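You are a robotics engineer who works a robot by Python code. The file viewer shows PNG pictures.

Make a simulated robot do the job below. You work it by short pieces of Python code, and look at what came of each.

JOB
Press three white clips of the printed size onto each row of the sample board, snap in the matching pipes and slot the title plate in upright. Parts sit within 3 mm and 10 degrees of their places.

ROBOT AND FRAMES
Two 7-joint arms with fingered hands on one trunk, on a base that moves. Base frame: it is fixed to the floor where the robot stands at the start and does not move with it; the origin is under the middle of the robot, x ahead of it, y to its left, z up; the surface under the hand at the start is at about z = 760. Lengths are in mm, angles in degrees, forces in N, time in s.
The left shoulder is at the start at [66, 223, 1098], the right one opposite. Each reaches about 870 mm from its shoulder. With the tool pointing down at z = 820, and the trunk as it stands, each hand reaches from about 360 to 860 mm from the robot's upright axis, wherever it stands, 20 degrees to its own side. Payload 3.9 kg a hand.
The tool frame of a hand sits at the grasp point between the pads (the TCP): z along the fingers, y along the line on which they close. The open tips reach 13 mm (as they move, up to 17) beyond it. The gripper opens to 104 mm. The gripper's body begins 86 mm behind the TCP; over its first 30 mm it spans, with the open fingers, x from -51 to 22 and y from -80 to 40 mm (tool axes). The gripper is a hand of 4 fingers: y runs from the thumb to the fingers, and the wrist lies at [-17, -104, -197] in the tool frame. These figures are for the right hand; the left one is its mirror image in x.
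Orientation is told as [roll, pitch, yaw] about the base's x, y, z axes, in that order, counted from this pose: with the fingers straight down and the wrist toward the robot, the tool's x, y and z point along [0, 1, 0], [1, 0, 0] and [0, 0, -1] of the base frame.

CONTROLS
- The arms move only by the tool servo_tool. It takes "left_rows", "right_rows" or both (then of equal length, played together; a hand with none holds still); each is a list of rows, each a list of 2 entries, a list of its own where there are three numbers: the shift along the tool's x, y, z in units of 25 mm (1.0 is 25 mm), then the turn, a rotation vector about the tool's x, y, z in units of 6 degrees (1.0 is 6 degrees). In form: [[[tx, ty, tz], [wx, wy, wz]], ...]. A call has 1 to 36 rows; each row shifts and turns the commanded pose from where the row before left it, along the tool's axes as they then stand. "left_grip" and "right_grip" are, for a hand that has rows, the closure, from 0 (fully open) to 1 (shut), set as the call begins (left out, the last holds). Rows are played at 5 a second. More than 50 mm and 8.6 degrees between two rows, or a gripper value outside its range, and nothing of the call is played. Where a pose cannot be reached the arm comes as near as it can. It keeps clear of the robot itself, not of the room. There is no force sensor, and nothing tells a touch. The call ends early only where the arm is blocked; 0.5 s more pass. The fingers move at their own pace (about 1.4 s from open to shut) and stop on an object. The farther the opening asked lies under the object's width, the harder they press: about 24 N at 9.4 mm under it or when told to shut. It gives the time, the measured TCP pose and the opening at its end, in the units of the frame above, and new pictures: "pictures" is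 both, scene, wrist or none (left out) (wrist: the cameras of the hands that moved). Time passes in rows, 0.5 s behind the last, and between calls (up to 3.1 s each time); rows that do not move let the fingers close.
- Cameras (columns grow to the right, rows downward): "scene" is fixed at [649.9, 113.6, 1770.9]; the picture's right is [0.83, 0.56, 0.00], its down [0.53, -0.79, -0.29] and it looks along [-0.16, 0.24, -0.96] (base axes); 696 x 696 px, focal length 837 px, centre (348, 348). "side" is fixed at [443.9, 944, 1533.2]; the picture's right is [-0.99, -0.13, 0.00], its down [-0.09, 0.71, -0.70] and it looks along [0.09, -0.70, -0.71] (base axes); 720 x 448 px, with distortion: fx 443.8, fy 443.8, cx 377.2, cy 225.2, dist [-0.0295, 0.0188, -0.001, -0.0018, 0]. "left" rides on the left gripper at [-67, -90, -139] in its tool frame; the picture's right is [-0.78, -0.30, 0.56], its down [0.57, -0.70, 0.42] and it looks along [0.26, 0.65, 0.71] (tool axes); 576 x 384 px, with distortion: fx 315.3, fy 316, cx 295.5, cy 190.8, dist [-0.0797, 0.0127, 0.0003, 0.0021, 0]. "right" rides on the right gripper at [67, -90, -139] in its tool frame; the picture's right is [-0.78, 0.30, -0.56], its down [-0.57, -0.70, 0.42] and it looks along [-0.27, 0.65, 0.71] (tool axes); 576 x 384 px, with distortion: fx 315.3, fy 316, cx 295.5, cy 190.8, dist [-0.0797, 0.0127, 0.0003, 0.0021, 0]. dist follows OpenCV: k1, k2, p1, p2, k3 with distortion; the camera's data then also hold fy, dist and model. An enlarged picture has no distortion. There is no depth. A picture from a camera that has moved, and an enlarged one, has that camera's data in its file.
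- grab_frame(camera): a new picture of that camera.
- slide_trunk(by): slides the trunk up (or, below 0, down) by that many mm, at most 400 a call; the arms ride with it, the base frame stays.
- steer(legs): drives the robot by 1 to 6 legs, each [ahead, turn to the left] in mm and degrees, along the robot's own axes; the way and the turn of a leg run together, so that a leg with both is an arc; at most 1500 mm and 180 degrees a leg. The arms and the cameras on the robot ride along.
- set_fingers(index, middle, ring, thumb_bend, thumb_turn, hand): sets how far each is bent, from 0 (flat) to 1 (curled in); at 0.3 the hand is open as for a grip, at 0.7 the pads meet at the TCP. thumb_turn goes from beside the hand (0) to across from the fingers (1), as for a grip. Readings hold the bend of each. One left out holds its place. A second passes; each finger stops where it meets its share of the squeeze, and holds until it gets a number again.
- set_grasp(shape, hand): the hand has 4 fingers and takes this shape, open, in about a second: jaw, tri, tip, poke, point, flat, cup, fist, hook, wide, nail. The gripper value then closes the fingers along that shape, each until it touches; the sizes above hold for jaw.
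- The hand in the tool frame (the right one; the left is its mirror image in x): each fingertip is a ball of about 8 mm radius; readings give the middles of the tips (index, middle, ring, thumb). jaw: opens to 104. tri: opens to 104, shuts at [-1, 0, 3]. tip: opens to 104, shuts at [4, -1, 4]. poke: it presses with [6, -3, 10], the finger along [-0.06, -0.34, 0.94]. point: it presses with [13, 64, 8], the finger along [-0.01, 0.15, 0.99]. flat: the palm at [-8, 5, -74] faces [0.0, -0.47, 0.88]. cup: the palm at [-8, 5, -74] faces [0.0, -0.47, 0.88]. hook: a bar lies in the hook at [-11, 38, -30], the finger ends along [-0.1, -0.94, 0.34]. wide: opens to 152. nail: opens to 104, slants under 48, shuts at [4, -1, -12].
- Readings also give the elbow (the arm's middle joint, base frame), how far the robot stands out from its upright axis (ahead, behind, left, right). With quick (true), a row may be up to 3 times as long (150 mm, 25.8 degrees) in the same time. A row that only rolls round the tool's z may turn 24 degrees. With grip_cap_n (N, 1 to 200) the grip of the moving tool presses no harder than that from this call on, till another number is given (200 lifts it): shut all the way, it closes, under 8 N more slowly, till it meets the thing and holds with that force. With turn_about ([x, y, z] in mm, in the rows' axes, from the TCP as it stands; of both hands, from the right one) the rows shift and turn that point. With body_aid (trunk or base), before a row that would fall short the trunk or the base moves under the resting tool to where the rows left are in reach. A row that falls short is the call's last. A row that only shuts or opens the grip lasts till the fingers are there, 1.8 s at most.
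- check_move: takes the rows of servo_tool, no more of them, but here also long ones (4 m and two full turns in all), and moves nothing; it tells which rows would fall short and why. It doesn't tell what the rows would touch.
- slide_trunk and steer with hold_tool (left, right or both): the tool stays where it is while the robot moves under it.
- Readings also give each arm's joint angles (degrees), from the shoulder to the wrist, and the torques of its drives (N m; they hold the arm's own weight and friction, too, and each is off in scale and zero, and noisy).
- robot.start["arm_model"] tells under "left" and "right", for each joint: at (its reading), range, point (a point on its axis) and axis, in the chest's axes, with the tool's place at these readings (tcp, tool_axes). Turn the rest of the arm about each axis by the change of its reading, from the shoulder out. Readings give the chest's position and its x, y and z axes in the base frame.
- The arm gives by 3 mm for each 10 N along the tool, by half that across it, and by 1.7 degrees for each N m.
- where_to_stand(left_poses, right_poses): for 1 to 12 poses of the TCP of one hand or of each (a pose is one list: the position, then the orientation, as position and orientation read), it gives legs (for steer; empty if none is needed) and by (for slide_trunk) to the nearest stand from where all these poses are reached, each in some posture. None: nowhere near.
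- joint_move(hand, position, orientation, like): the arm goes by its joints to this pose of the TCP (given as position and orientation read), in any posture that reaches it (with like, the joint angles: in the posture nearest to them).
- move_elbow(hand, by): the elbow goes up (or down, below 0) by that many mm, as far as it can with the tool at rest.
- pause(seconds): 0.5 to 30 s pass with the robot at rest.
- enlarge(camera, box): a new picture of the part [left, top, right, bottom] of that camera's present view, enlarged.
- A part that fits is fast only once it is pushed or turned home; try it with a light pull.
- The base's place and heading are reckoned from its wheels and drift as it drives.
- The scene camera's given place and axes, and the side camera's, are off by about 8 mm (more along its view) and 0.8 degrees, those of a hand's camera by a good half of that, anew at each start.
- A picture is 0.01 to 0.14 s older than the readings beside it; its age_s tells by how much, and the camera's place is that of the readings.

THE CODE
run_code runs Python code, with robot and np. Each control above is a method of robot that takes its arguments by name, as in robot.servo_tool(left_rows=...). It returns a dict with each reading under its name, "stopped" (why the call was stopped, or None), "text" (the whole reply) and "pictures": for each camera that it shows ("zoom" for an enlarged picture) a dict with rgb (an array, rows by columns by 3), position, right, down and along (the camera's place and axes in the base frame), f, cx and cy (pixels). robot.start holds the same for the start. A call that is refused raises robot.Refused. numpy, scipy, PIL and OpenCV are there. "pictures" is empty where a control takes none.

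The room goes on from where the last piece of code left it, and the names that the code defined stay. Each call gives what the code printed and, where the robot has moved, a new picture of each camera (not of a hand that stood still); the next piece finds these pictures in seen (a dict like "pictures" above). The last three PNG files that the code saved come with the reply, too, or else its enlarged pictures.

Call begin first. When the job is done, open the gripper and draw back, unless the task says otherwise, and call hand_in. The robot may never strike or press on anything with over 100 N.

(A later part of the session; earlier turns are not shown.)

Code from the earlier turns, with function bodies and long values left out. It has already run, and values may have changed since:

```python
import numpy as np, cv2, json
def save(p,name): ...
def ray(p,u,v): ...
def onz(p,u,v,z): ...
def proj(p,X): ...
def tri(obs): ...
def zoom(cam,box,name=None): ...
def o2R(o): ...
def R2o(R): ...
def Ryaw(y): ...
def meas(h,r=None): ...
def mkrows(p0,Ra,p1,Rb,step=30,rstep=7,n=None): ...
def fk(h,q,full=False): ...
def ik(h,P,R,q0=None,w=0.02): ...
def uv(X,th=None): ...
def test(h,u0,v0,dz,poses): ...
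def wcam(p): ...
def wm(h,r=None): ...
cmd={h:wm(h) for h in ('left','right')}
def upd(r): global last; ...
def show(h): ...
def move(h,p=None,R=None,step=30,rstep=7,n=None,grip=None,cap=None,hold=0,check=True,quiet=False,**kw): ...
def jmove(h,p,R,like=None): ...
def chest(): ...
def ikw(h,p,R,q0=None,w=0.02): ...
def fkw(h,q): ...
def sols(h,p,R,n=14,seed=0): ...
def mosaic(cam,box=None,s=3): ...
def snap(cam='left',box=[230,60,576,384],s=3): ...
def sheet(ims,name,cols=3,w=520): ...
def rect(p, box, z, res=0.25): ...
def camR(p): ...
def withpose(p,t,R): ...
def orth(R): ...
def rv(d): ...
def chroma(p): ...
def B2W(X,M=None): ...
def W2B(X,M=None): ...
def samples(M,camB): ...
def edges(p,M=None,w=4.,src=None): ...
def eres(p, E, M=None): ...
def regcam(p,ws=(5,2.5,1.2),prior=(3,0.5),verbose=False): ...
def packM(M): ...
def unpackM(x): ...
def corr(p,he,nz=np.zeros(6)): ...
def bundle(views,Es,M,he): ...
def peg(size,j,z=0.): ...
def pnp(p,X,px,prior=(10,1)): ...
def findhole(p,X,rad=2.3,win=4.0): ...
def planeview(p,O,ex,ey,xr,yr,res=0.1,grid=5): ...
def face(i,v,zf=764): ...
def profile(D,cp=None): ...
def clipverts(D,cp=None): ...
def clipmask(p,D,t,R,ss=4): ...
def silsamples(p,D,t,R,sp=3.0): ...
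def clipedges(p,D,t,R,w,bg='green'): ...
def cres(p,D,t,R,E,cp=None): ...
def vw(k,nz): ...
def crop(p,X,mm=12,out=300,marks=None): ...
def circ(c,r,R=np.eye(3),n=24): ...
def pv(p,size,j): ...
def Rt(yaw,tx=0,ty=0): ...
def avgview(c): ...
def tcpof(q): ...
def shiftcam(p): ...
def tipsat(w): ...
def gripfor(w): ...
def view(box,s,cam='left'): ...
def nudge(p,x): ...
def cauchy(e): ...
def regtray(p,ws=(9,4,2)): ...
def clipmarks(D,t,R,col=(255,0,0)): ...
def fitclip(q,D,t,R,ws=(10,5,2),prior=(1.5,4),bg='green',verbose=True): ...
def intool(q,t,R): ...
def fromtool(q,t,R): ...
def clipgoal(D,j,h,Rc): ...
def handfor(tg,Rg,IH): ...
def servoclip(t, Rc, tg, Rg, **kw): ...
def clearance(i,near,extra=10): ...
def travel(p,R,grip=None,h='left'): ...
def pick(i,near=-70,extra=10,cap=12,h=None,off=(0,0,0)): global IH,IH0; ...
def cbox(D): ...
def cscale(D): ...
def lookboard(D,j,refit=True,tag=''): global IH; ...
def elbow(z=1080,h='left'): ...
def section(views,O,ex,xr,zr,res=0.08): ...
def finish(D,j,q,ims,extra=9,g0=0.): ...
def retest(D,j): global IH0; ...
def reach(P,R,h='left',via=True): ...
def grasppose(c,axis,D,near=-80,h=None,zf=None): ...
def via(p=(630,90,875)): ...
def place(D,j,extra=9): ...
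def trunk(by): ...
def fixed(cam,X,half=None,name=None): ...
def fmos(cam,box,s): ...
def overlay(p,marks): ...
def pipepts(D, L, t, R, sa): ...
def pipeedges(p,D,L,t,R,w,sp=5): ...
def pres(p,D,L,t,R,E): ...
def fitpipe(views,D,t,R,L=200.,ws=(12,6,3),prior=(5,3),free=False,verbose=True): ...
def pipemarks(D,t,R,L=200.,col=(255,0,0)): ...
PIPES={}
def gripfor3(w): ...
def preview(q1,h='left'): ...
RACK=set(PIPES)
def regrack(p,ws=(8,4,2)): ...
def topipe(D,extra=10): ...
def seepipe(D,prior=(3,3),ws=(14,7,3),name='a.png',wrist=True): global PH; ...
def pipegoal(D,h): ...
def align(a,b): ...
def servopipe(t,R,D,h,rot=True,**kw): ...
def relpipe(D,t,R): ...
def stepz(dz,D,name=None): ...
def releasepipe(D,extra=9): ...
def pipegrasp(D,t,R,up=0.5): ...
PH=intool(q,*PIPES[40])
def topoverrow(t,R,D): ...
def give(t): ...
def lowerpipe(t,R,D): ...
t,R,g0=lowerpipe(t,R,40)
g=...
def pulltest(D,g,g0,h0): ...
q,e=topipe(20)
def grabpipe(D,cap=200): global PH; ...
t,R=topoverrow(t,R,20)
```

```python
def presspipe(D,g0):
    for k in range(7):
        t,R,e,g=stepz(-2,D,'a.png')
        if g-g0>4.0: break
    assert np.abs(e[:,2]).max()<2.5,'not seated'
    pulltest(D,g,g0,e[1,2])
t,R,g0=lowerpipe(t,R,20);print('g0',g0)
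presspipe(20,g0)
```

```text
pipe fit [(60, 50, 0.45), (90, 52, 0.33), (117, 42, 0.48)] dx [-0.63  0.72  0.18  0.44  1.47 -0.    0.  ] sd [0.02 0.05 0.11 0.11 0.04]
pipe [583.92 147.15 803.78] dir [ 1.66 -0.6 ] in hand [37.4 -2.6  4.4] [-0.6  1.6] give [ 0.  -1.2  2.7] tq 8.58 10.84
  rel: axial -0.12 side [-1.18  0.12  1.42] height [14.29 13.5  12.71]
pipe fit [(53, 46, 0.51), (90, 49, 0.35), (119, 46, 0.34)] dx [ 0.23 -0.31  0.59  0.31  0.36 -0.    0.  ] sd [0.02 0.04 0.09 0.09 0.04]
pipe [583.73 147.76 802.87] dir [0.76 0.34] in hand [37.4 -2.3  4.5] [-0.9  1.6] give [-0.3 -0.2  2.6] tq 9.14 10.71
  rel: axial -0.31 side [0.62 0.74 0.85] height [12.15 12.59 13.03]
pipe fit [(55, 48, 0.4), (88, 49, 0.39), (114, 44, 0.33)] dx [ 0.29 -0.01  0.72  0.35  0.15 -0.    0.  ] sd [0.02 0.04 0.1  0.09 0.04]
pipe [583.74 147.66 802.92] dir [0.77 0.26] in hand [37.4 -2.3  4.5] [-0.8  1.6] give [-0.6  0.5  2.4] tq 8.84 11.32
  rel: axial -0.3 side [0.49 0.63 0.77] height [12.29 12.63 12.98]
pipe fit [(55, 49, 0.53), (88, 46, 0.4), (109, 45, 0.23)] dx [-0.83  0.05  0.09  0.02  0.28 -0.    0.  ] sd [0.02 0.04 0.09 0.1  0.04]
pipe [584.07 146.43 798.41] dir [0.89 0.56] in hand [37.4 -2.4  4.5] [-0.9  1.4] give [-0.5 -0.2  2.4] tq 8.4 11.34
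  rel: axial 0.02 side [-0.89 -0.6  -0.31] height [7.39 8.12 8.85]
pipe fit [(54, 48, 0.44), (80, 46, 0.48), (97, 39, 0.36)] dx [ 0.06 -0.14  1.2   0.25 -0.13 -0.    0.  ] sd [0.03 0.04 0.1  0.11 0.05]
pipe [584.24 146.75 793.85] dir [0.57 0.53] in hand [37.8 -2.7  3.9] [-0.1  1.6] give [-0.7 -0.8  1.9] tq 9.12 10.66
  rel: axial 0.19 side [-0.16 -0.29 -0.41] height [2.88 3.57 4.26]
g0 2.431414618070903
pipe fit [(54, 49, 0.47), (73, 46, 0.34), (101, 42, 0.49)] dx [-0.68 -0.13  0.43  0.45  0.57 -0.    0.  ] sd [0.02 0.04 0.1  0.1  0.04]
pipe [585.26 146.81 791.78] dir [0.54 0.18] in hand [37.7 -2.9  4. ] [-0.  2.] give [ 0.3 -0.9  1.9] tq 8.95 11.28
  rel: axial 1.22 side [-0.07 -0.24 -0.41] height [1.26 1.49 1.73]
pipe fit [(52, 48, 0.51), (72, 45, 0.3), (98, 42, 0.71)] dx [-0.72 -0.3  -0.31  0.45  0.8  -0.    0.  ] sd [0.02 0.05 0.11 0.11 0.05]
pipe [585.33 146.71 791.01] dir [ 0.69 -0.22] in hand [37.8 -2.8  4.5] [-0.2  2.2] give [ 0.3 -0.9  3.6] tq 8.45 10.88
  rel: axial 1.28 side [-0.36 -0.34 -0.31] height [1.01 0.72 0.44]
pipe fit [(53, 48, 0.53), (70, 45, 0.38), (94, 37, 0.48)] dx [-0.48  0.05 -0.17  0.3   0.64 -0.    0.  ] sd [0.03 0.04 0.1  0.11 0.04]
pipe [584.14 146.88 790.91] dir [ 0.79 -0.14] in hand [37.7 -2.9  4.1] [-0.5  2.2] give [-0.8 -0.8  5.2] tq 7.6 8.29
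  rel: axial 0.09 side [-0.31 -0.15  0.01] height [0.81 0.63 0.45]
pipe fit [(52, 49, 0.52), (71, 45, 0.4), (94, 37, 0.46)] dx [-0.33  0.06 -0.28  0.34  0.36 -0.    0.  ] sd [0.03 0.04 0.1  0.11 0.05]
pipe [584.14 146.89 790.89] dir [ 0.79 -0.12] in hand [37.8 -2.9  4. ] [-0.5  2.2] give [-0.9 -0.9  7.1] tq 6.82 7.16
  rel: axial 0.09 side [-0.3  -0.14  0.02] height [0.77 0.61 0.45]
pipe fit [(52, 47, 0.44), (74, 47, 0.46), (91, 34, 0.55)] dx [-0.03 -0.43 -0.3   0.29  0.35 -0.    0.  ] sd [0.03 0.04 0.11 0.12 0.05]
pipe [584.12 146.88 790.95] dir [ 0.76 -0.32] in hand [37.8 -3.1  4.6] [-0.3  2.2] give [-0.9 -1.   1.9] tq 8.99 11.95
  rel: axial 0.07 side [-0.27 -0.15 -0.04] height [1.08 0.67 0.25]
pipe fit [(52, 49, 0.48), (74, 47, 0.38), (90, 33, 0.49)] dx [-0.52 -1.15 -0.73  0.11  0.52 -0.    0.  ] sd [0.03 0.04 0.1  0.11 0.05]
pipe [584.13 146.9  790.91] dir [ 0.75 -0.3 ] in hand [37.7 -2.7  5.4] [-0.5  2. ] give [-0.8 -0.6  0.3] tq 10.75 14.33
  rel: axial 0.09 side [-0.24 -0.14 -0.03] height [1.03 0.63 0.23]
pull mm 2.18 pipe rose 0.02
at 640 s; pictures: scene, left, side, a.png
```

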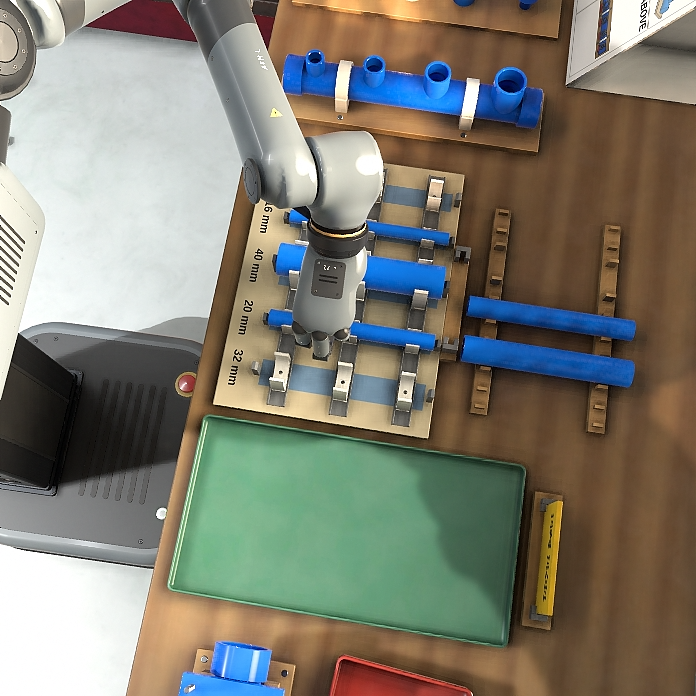

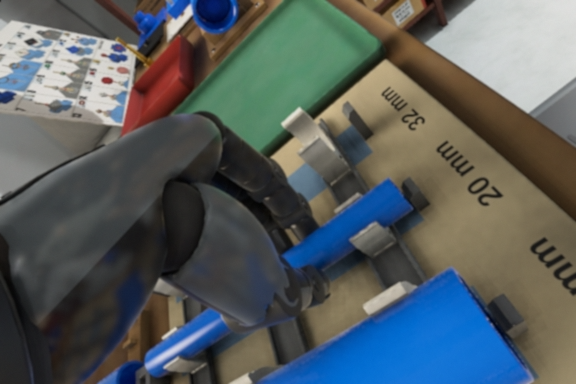

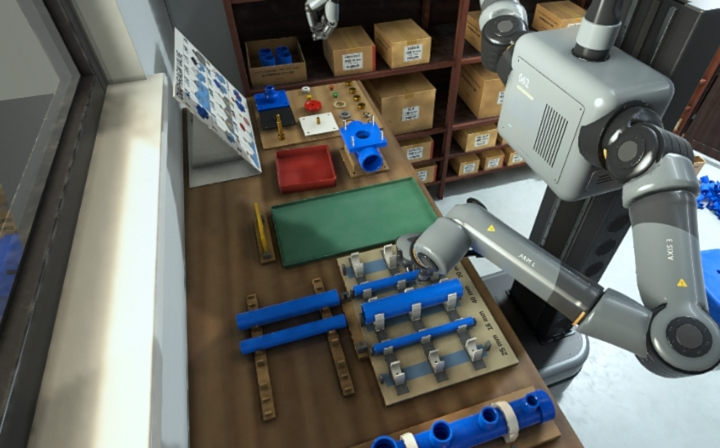

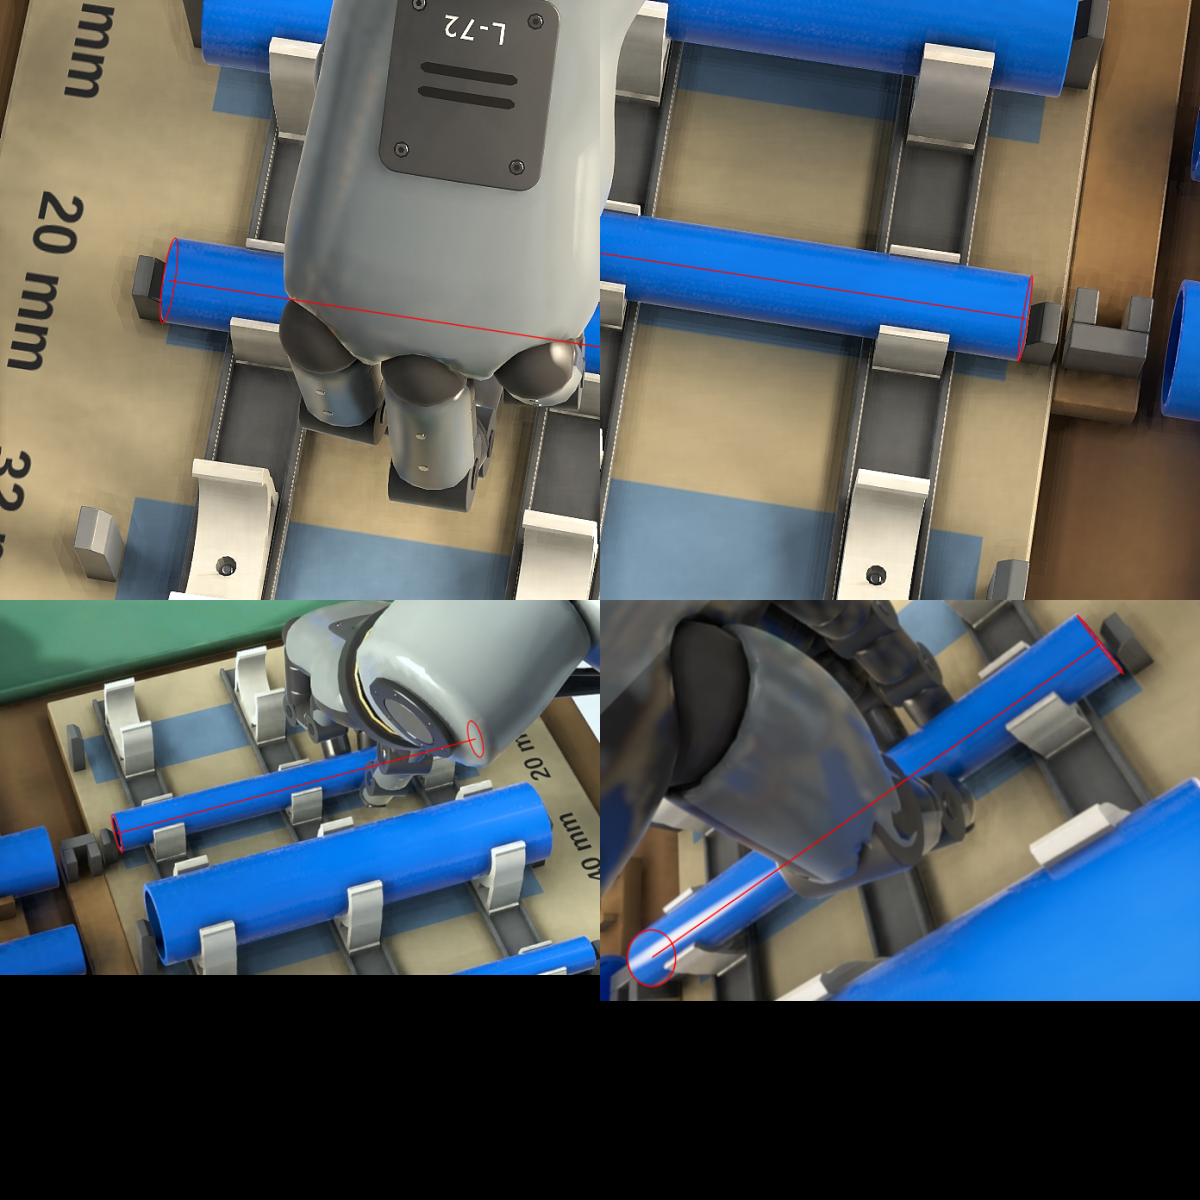

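```python
releasepipe(20,extra=7)
cmd['left']=(cmd['left'][0]+[0,-0.5,1.7],cmd['left'][1])
q,e=topipe(32)
move('left',cmd['left'][0]-e+[2,0,0],step=2,quiet=True)
t,R=grabpipe(32)
t,R=topoverrow(t,R,32)
```

```text
left t 644.0 pos [547.8 144.8 883.3] ori [  2.3   0.  -90.2] meas-cmd [ 0.7 -0.2  3.3] [-0.  -0.2  0.1] w 27.0 q [33, 67, -29, 136, 95, -70, -28]
left t 646.5 pos [780.6 148.5 880.6] ori [ -0.3  -0.1 -89.5] meas-cmd [ 0.6 -0.3  0.6] [-0.1  0.3 -0.2] w 41.4 q [64, 38, -41, 71, 96, -83, -54]
rack reg [(32, 54), (25, 44)] [-0.41 -0.41 -0.13 -0.    0.   -0.  ]
true-cmd [ 0.89 -0.67 -0.3 ]
rack reg [(32, 36), (25, 60)] [ 0.37 -0.33  0.17  0.   -0.    0.  ]
at grasp [-0.54  0.71  1.32]
rack reg [(32, 36), (25, 70)] [ 0.93 -0.52  0.14  0.   -0.    0.01]
in tool [37.03 -1.89  3.08]
left t 653.5 pos [780.9 148.6 789.8] ori [ -0.3  -0.1 -89.5] meas-cmd [-0.8 -0.2  0.1] [-0.1  0.3 -0.2] w 24.9 q [58, 33, -43, 66, 92, -77, -61]
[[-8.8, 20.6, 3.8], [11.1, 20.3, 3.7], [30.6, -5.5, -62.8], [0.4, -20.9, 3.4]]
pipe fit [(57, 40, 0.5), (72, 59, 0.17), (164, 91, 0.34)] dx [ 0.49 -2.66 -1.21  1.53 -0.38 -0.   -0.  ] sd [0.03 0.04 0.1  0.09 0.04]
pipe [819.5  149.15 796.14] dir [ 0.35 -1.57] in hand [37.8  0.6  4.5] [0.1 1.2] give [0.  0.6 1. ] tq 16.7 10.84
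left t 661.4 pos [547.3  82.4 832.9] ori [  1.4   0.  -89.3] meas-cmd [0.4 0.3 0.9] [ 0.   0.2 -0.3] w 24.6 q [37, 57, -44, 133, 80, -66, -21]
pipe fit [(45, 39, 0.53), (83, 52, 0.22), (196, 105, 0.31)] dx [-0.25  1.12  0.84  0.48  0.71 -0.    0.  ] sd [0.03 0.05 0.09 0.09 0.05]
pipe [584.69  83.54 830.55] dir [ 1.31 -0.3 ] in hand [37.7 -0.2  4.5] [-0.6  1.5] give [-0.   0.6  1.9] tq 9.33 10.93
  rel: axial -0.1 side [-0.04  0.79  1.63] height [30.65 30.26 29.87]
at 661 s; pictures: scene, left, side, a.png
```

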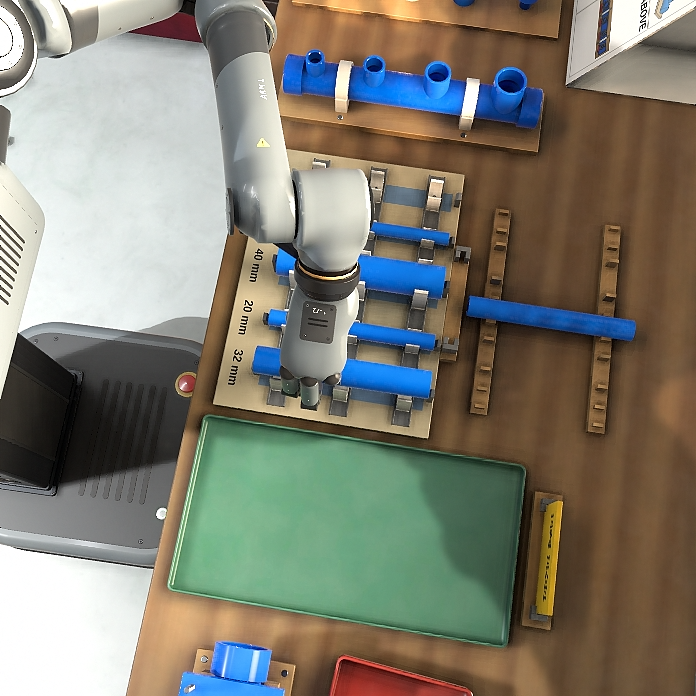

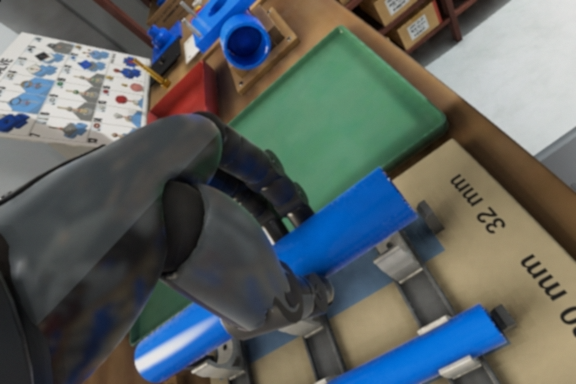

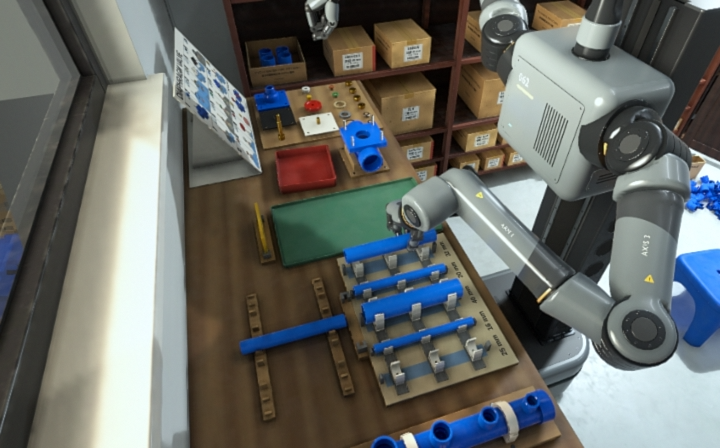

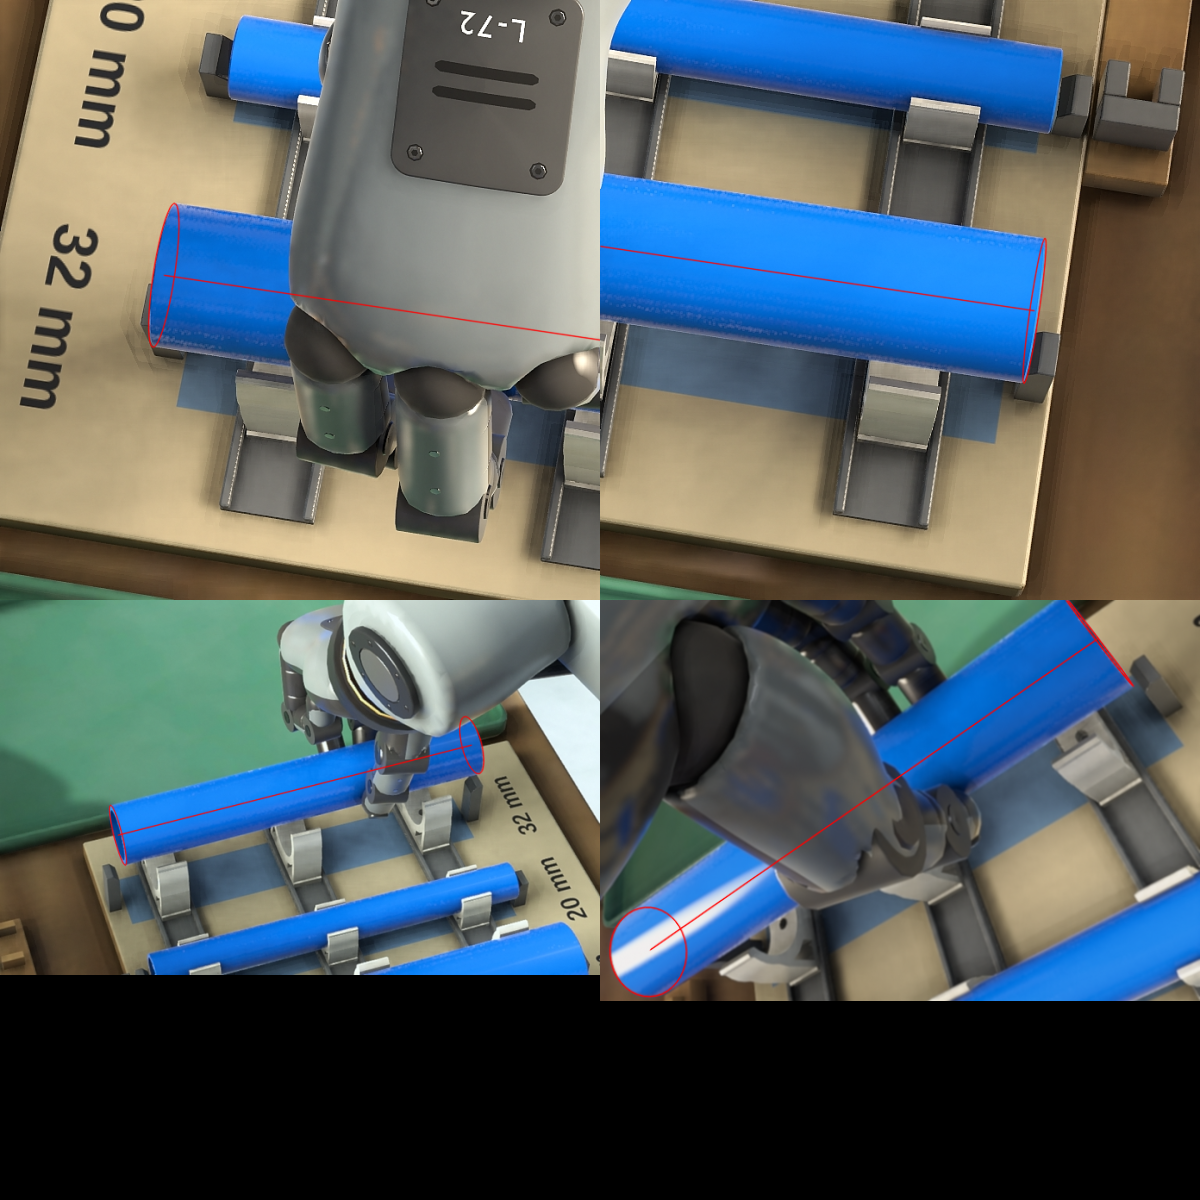

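```python
t,R,g0=lowerpipe(t,R,32);print('g0',g0)
presspipe(32,g0)
```

```text
pipe fit [(46, 40, 0.71), (79, 52, 0.3), (191, 104, 0.24)] dx [ 0.07 -0.31  0.1   0.21  0.   -0.    0.  ] sd [0.02 0.04 0.07 0.06 0.03]
pipe [585.89  82.78 820.07] dir [0.83 0.1 ] in hand [37.7  0.   4.7] [-0.7  1.5] give [1.1 0.8 2.7] tq 9.4 11.0
  rel: axial 1.09 side [-0.19  0.01  0.22] height [19.64 19.77 19.91]
pipe fit [(48, 40, 0.57), (75, 52, 0.29), (187, 105, 0.25)] dx [ 0.72  0.07  0.39  0.18 -0.15 -0.    0.  ] sd [0.02 0.03 0.07 0.06 0.03]
pipe [584.93  82.46 819.74] dir [0.83 0.12] in hand [37.7 -0.2  4.5] [-0.6  1.6] give [1.2 0.3 2.6] tq 9.85 11.14
  rel: axial 0.13 side [-0.51 -0.29 -0.08] height [19.3  19.45 19.6 ]
pipe fit [(46, 39, 0.51), (74, 48, 0.29), (156, 96, 0.25)] dx [ 0.01  0.25  0.65  0.02 -0.01 -0.    0.  ] sd [0.02 0.03 0.07 0.07 0.03]
pipe [584.26  83.34 814.29] dir [0.86 0.14] in hand [37.8 -0.2  4.5] [-0.6  1.7] give [0.6 0.9 2.6] tq 9.48 11.88
  rel: axial -0.53 side [0.34 0.59 0.85] height [13.82 14.   14.17]
pipe fit [(50, 45, 0.47), (79, 49, 0.33), (150, 90, 0.26)] dx [-0.18 -0.53  0.5  -0.03  0.04 -0.    0.  ] sd [0.02 0.03 0.07 0.07 0.03]
pipe [585.05  82.46 808.9 ] dir [0.91 0.1 ] in hand [37.8 -0.1  4.7] [-0.7  1.6] give [0.8 0.7 2.7] tq 9.2 11.32
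  rel: axial 0.25 side [-0.61 -0.3   0.02] height [8.48 8.61 8.74]
pipe fit [(42, 40, 0.42), (71, 48, 0.33), (133, 73, 0.4)] dx [ 0.16  0.74  0.82  0.07  0.   -0.    0.  ] sd [0.02 0.04 0.1  0.09 0.05]
pipe [584.44  82.86 803.25] dir [0.87 0.03] in hand [38.  -0.4  4.6] [-0.3  1.8] give [0.2 0.5 2. ] tq 9.48 11.02
  rel: axial -0.35 side [-0.15  0.12  0.38] height [2.92 2.96 2.99]
g0 2.6492642484942053
pipe fit [(52, 48, 0.66), (70, 48, 0.35), (137, 78, 0.35)] dx [-0.87  0.29 -0.29  0.08  0.28 -0.    0.  ] sd [0.02 0.04 0.09 0.09 0.04]
pipe [584.73  82.77 801.36] dir [ 0.91 -0.09] in hand [38.  -0.3  4.7] [-0.4  1.6] give [0.5 0.5 2.2] tq 9.13 10.64
  rel: axial -0.07 side [-0.29  0.02  0.33] height [1.18 1.06 0.95]
pipe fit [(52, 47, 0.7), (60, 44, 0.38), (132, 73, 0.33)] dx [-0.68 -0.81  1.06  0.33  0.28 -0.    0.  ] sd [0.02 0.04 0.09 0.09 0.04]
pipe [584.91  82.52 800.62] dir [ 0.96 -0.12] in hand [38.3 -0.2  4.8] [-0.5  1.8] give [0.4 0.4 3.6] tq 8.73 9.89
  rel: axial 0.12 side [-0.61 -0.23  0.15] height [0.49 0.33 0.17]
pipe fit [(53, 47, 0.75), (60, 40, 0.4), (131, 72, 0.3)] dx [-1.04 -0.59  1.53  0.12  0.17 -0.    0.  ] sd [0.03 0.04 0.09 0.09 0.04]
pipe [584.88  82.64 800.91] dir [ 0.98 -0.05] in hand [38.4 -0.2  4.6] [-0.5  1.9] give [0.3 0.5 5.6] tq 7.48 7.67
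  rel: axial 0.08 side [-0.52 -0.11  0.29] height [0.69 0.62 0.56]
pipe fit [(51, 45, 0.71), (58, 42, 0.33), (132, 74, 0.33)] dx [-0.72 -0.39  0.83  0.27  0.25 -0.    0.  ] sd [0.02 0.04 0.09 0.09 0.04]
pipe [584.88  82.62 800.95] dir [ 1.   -0.11] in hand [38.5 -0.2  4.4] [-0.5  2. ] give [0.3 0.5 7.5] tq 7.31 6.81
  rel: axial 0.08 side [-0.57 -0.13  0.3 ] height [0.81 0.66 0.52]
pipe fit [(51, 46, 0.75), (58, 43, 0.36), (135, 76, 0.33)] dx [-0.94  0.    0.2  -0.07  0.21 -0.    0.  ] sd [0.02 0.04 0.09 0.09 0.04]
pipe [584.88  82.62 800.94] dir [ 0.99 -0.13] in hand [38.1 -0.5  4.7] [-0.4  1.8] give [0.6 0.2 1.7] tq 10.19 11.54
  rel: axial 0.09 side [-0.55 -0.13  0.28] height [0.82 0.65 0.48]
pipe fit [(53, 47, 0.76), (58, 42, 0.37), (132, 73, 0.33)] dx [-0.59  0.15 -0.5   0.1   0.33 -0.    0.  ] sd [0.02 0.04 0.09 0.09 0.04]
pipe [584.88  82.6  800.95] dir [ 0.99 -0.14] in hand [38.1 -0.5  5.2] [-0.4  1.8] give [ 0.6  0.2 -0.2] tq 11.63 14.63
  rel: axial 0.08 side [-0.57 -0.15  0.27] height [0.83 0.65 0.47]
pull mm 2.87 pipe rose -0.01
at 672 s; pictures: scene, left, side, a.png
```

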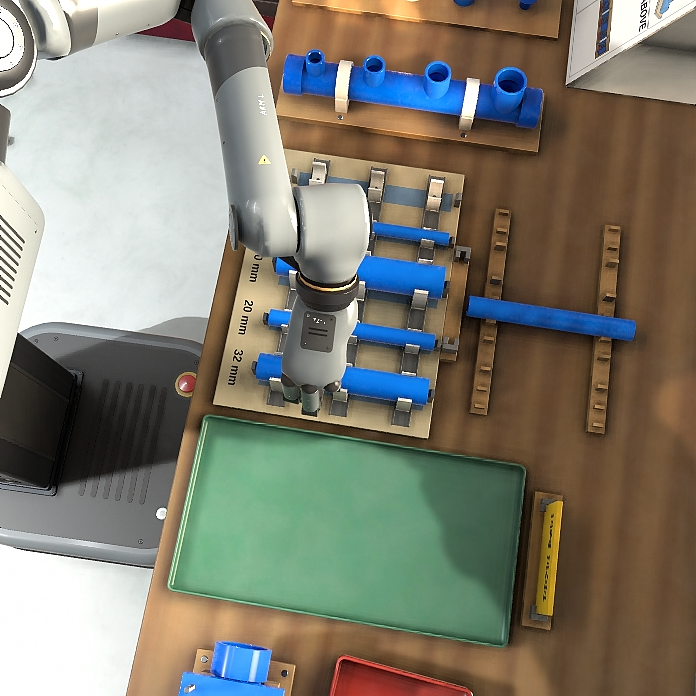

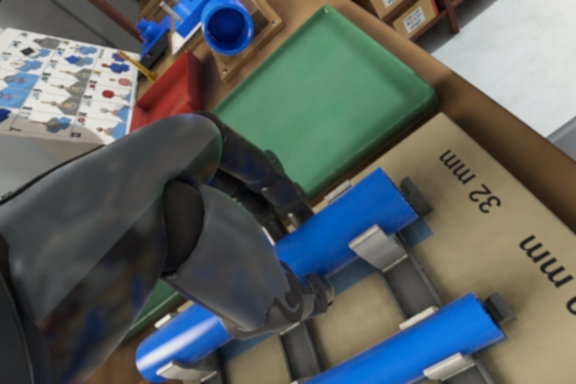

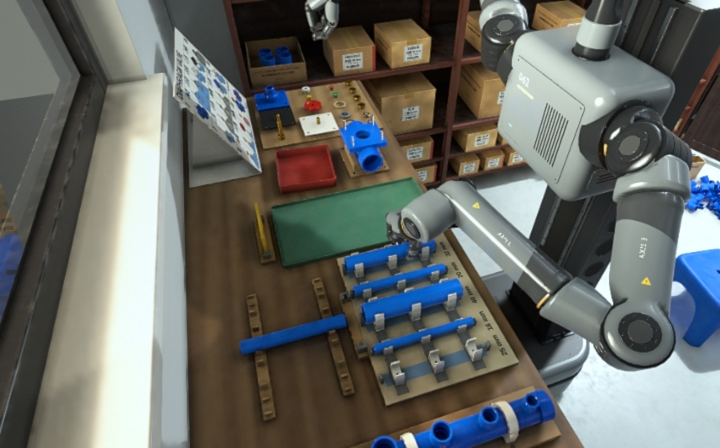

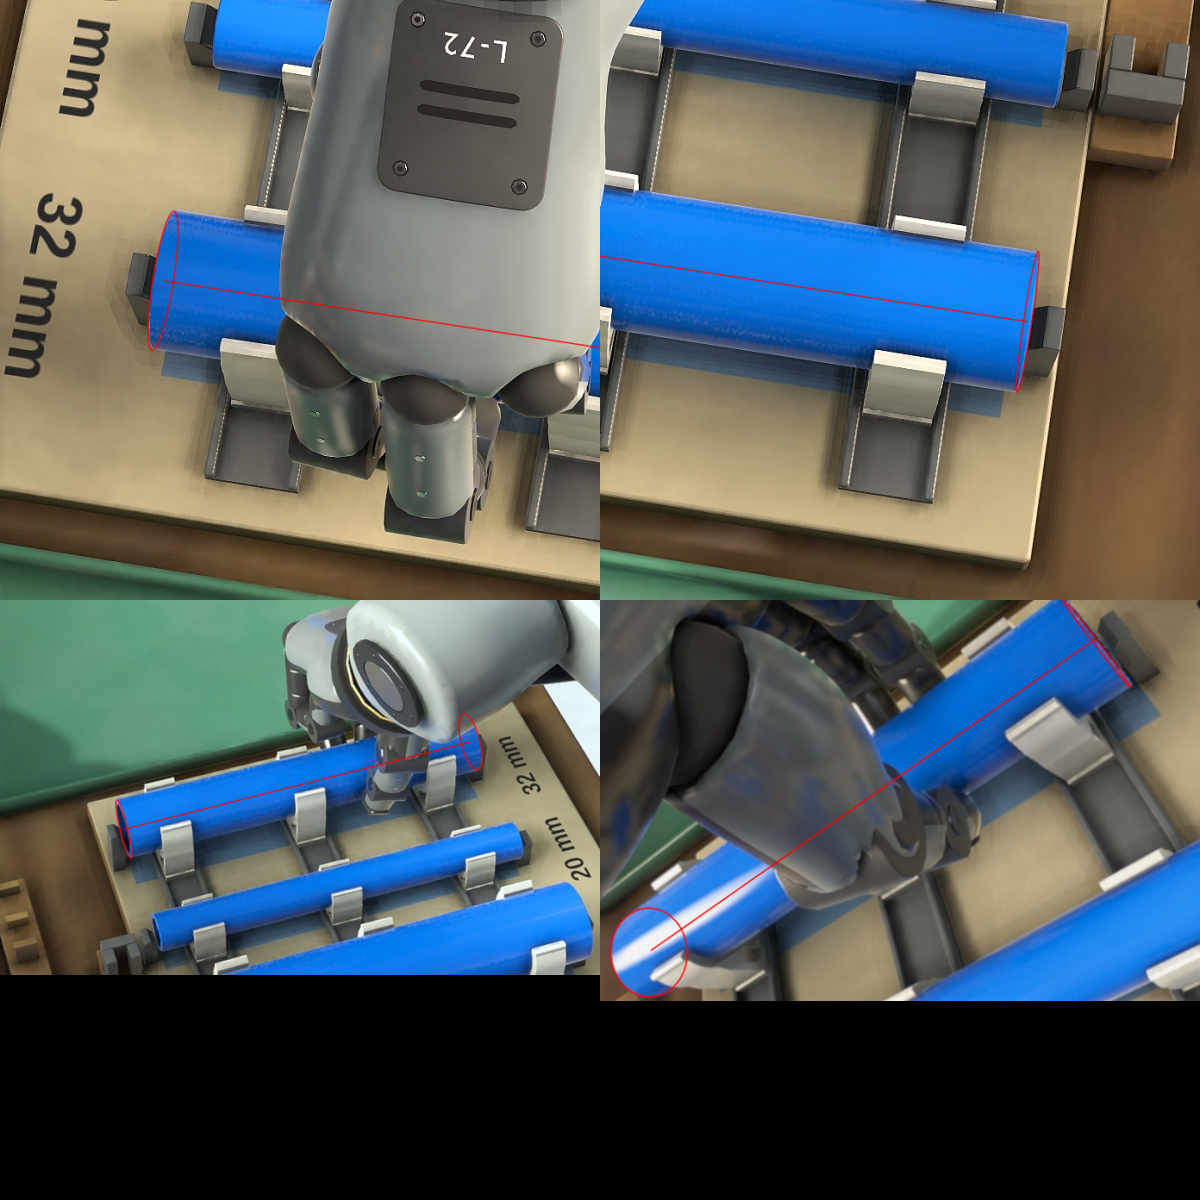

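```python
releasepipe(32,extra=8)
q,e=topipe(25)
move('left',cmd['left'][0]-e+[2,0,0],step=2,quiet=True)
t,R=grabpipe(25)
t,R=topoverrow(t,R,25)
```

```text
left t 676.6 pos [546.7  82.3 882.3] ori [  1.9   0.1 -89.8] meas-cmd [0.6 0.5 2.3] [ 0.1 -0.1  0. ] w 41.2 q [41, 58, -39, 135, 86, -70, -18]
left t 678.8 pos [782.1 205.2 880.5] ori [ -0.2  -0.2 -89.6] meas-cmd [2.8 0.9 0.5] [-0.2  0.2 -0.3] w 33.3 q [61, 42, -38, 70, 98, -86, -59]
rack reg [(25, 60)] [ 0.52 -0.17  0.12 -0.   -0.    0.  ]
true-cmd [2.25 1.73 2.5 ]
rack reg [(25, 50)] [-0.5  -0.71  0.43 -0.    0.    0.  ]
at grasp [-0.81 -1.22 -1.09]
rack reg [(25, 63)] [ 0.67 -0.77  0.55 -0.    0.    0.  ]
in tool [36.39 -2.21  3.36]
left t 685.0 pos [781.8 204.4 786.3] ori [ -0.1  -0.1 -89.6] meas-cmd [1.9 0.6 0.7] [-0.1  0.1 -0.3] w 18.4 q [56, 38, -42, 64, 95, -79, -66]
[[-8.0, 17.0, 4.4], [11.1, 17.6, 3.6], [30.4, -4.6, -63.3], [-0.2, -17.5, 2.1]]
pipe fit [(45, 37, 0.44), (72, 58, 0.25), (136, 79, 0.54)] dx [-0.07 -0.42  0.05  1.52 -0.19  0.    0.  ] sd [0.03 0.05 0.12 0.09 0.04]
pipe [818.28 205.51 792.69] dir [ 0.55 -1.59] in hand [36.7 -1.3  3.7] [0.1 1.8] give [ 1.7 -0.1  0.7] tq 16.72 10.37
left t 693.9 pos [545.  338.7 823.8] ori [  1.3   0.  -89.1] meas-cmd [ 1.6 -0.2  2. ] [-0.   0.3  0.1] w 18.2 q [3, 87, -10, 122, 116, -67, -67]
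pipe fit [(69, 48, 0.3), (53, 18, 0.8), (104, 43, 0.42)] dx [-0.53  0.37 -0.32 -0.49  1.51 -0.    0.  ] sd [0.04 0.08 0.14 0.15 0.09]
pipe [581.   341.34 820.13] dir [ 2.33 -0.02] in hand [36.8 -1.7  4.5] [-1.5  1.2] give [0.7 0.3 1.8] tq 6.9 12.87
  rel: axial -0.78 side [-1.45  0.73  2.9 ] height [25.7  25.68 25.66]
at 694 s; pictures: scene, left, side, a.png
```

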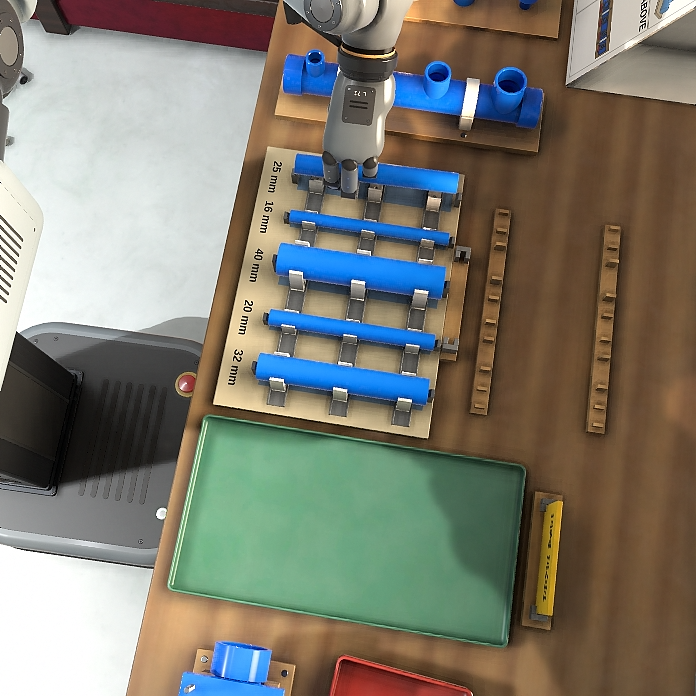

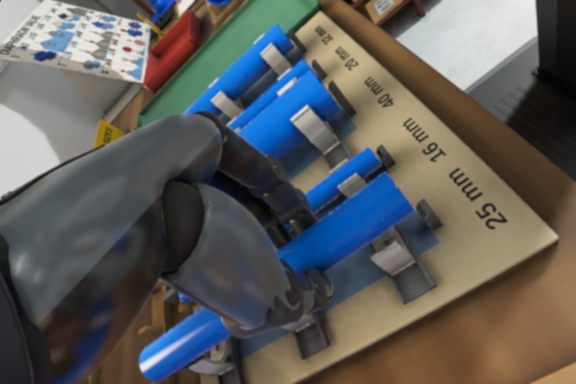

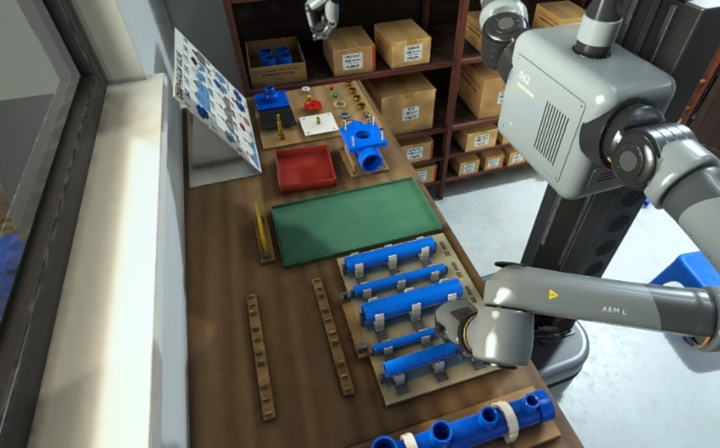

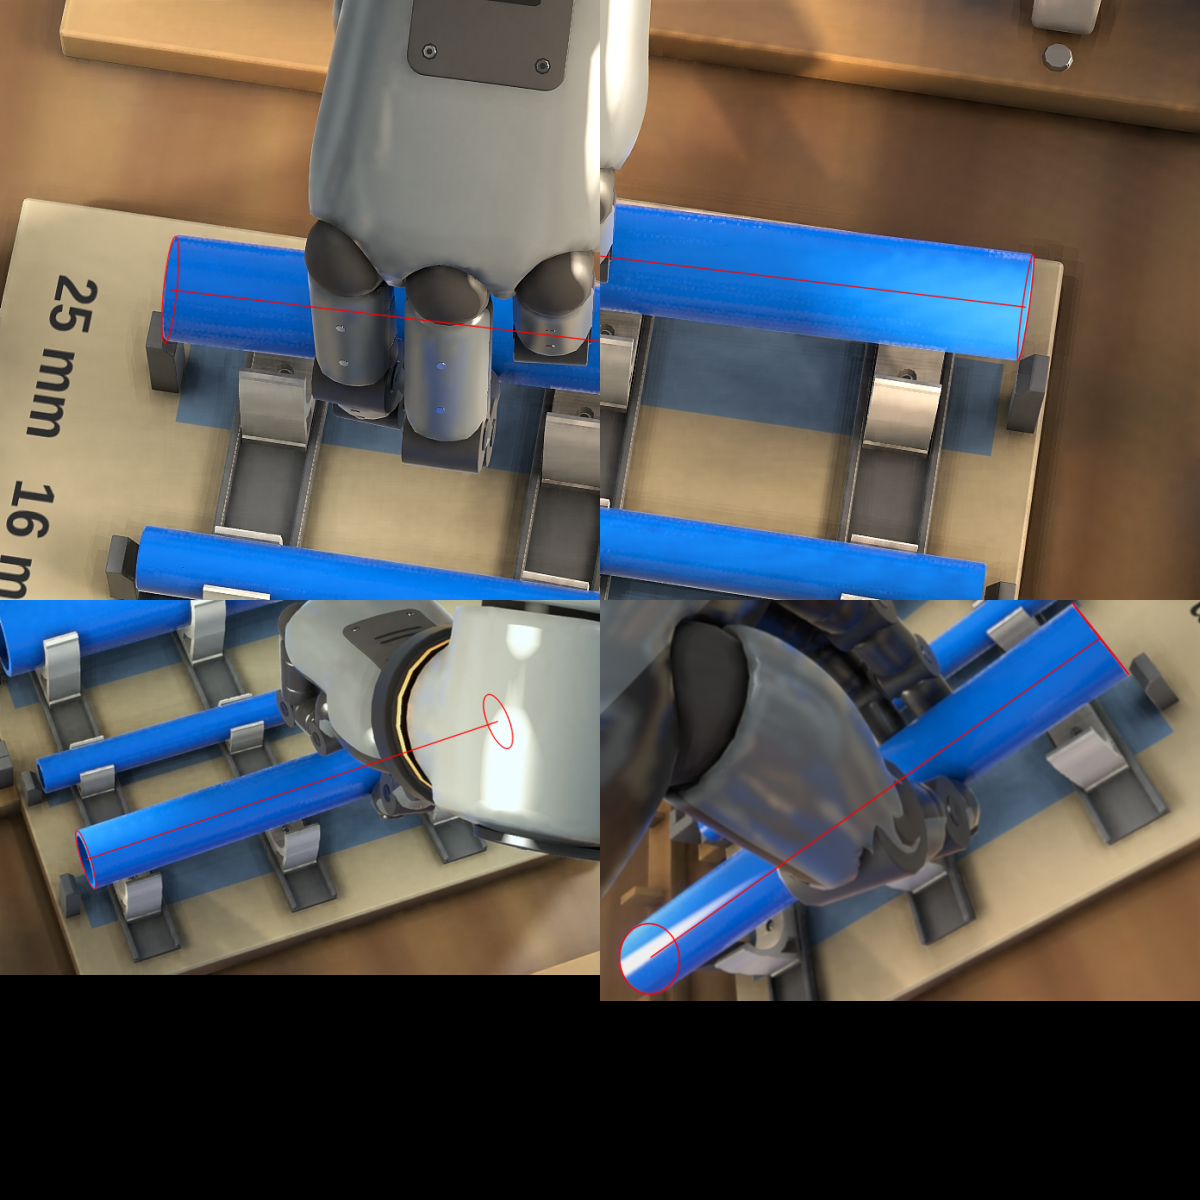

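```python
t,R,g0=lowerpipe(t,R,25);print('g0',g0)
presspipe(25,g0)
```

```text
pipe fit [(56, 44, 0.41), (66, 41, 0.38), (105, 48, 0.38)] dx [ 0.33 -0.81  0.58  0.75 -0.95 -0.    0.  ] sd [0.02 0.06 0.1  0.1  0.06]
pipe [582.59 339.71 810.15] dir [-0.43 -0.73] in hand [37.3 -1.1  4.5] [-0.3  1.8] give [ 1.1 -0.1  1.9] tq 7.65 12.25
  rel: axial 0.79 side [ 0.51 -0.92 -2.36] height [16.65 15.7  14.74]
pipe fit [(56, 45, 0.41), (70, 39, 0.4), (105, 46, 0.47)] dx [-0.15 -0.25  1.25  0.35  0.22 -0.    0.  ] sd [0.02 0.07 0.11 0.1  0.07]
pipe [581.81 340.35 810.51] dir [0.55 0.2 ] in hand [37.3 -1.1  4.5] [-0.3  1.8] give [ 1.1 -0.3  2.5] tq 6.95 12.83
  rel: axial 0.02 side [-0.13 -0.28 -0.43] height [15.8  16.06 16.32]
pipe fit [(47, 42, 0.18), (69, 49, 0.21), (93, 36, 0.62)] dx [ 0.22 -0.92  0.58  1.73  0.8  -0.   -0.  ] sd [0.02 0.07 0.11 0.1  0.06]
pipe [582.23 340.76 803.72] dir [ 1.11 -1.24] in hand [37.3 -1.3  5.1] [-0.6  3.2] give [ 1.5 -0.4  2.9] tq 6.64 12.3
  rel: axial 0.44 side [-0.45  0.13  0.7 ] height [10.89  9.27  7.65]
pipe fit [(51, 45, 0.33), (61, 49, 0.42), (75, 34, 0.6)] dx [ 0.19 -0.67 -0.23  1.18  0.66 -0.    0.  ] sd [0.02 0.09 0.13 0.16 0.1 ]
pipe [581.97 340.56 798.04] dir [ 1.25 -2.09] in hand [37.2 -1.2  5.6] [-0.7  3.6] give [ 1.7 -0.3  3.4] tq 6.96 12.4
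  rel: axial 0.18 side [-0.83 -0.07  0.7 ] height [6.32 3.59 0.85]
g0 2.506783729558947
pipe fit [(49, 44, 0.24), (60, 50, 0.41), (75, 37, 0.62)] dx [-0.49 -0.75  2.15 -0.39  0.54 -0.    0.  ] sd [0.02 0.08 0.12 0.16 0.09]
pipe [582.04 340.26 795.73] dir [ 1.25 -1.08] in hand [37.6 -1.3  4.6] [-0.3  2.6] give [ 1.5 -0.8  2.2] tq 6.68 12.7
  rel: axial 0.25 side [-1.13 -0.37  0.4 ] height [ 2.7   1.28 -0.14]
pipe fit [(54, 48, 0.26), (63, 52, 0.4), (76, 40, 0.7)] dx [-0.68 -1.03  1.42  0.4   0.93 -0.    0.  ] sd [0.02 0.08 0.12 0.15 0.09]
pipe [581.98 340.31 795.65] dir [ 1.28 -0.8 ] in hand [37.6 -1.2  4.5] [-0.5  2.5] give [ 1.4 -0.6  3.9] tq 6.02 11.82
  rel: axial 0.19 side [-1.11 -0.32  0.48] height [2.25 1.2  0.15]
pipe fit [(51, 47, 0.29), (59, 50, 0.46), (71, 35, 0.59)] dx [-0.15 -0.63  1.05  0.13  0.5  -0.    0.  ] sd [0.02 0.08 0.13 0.1  0.06]
pipe [581.9 340.  795.6] dir [ 0.93 -0.36] in hand [37.7 -1.1  4.3] [-0.5  2.4] give [ 1.3 -0.8  5.7] tq 4.54 9.45
  rel: axial 0.1 side [-0.98 -0.63 -0.28] height [1.61 1.15 0.68]
pipe fit [(49, 47, 0.28), (59, 49, 0.39), (72, 35, 0.55)] dx [-0.42 -0.39  1.06  0.4   0.53 -0.    0.  ] sd [0.02 0.09 0.13 0.11 0.07]
pipe [581.9  340.02 795.65] dir [ 0.92 -0.38] in hand [37.4 -1.4  4. ] [-0.5  2.5] give [ 1.5 -1.1  7.5] tq 4.49 8.26
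  rel: axial 0.1 side [-0.93 -0.61 -0.28] height [1.69 1.19 0.7 ]
pipe fit [(48, 47, 0.26), (60, 51, 0.37), (67, 33, 0.58)] dx [-0.04 -0.36 -0.48  0.24  0.6  -0.   -0.  ] sd [0.02 0.09 0.13 0.14 0.08]
pipe [581.89 339.93 795.68] dir [ 1.08 -0.63] in hand [37.3 -1.3  4.8] [-0.6  2.3] give [ 1.6 -1.   2.1] tq 7.28 12.63
  rel: axial 0.1 side [-1.24 -0.7  -0.16] height [2.05 1.22 0.4 ]
pipe fit [(50, 45, 0.18), (61, 51, 0.38), (68, 33, 0.5)] dx [ 0.06 -0.76  0.08  0.32  0.59 -0.   -0.  ] sd [0.02 0.07 0.12 0.09 0.05]
pipe [581.9  339.67 795.86] dir [ 1.13 -0.53] in hand [37.3 -0.9  5.3] [-0.7  2.2] give [ 1.6 -0.9  0.4] tq 7.53 14.19
  rel: axial 0.1 side [-1.57 -0.96 -0.36] height [2.11 1.41 0.71]
pull mm 2.08 pipe rose 0.22
at 704 s; pictures: scene, left, side, a.png
```

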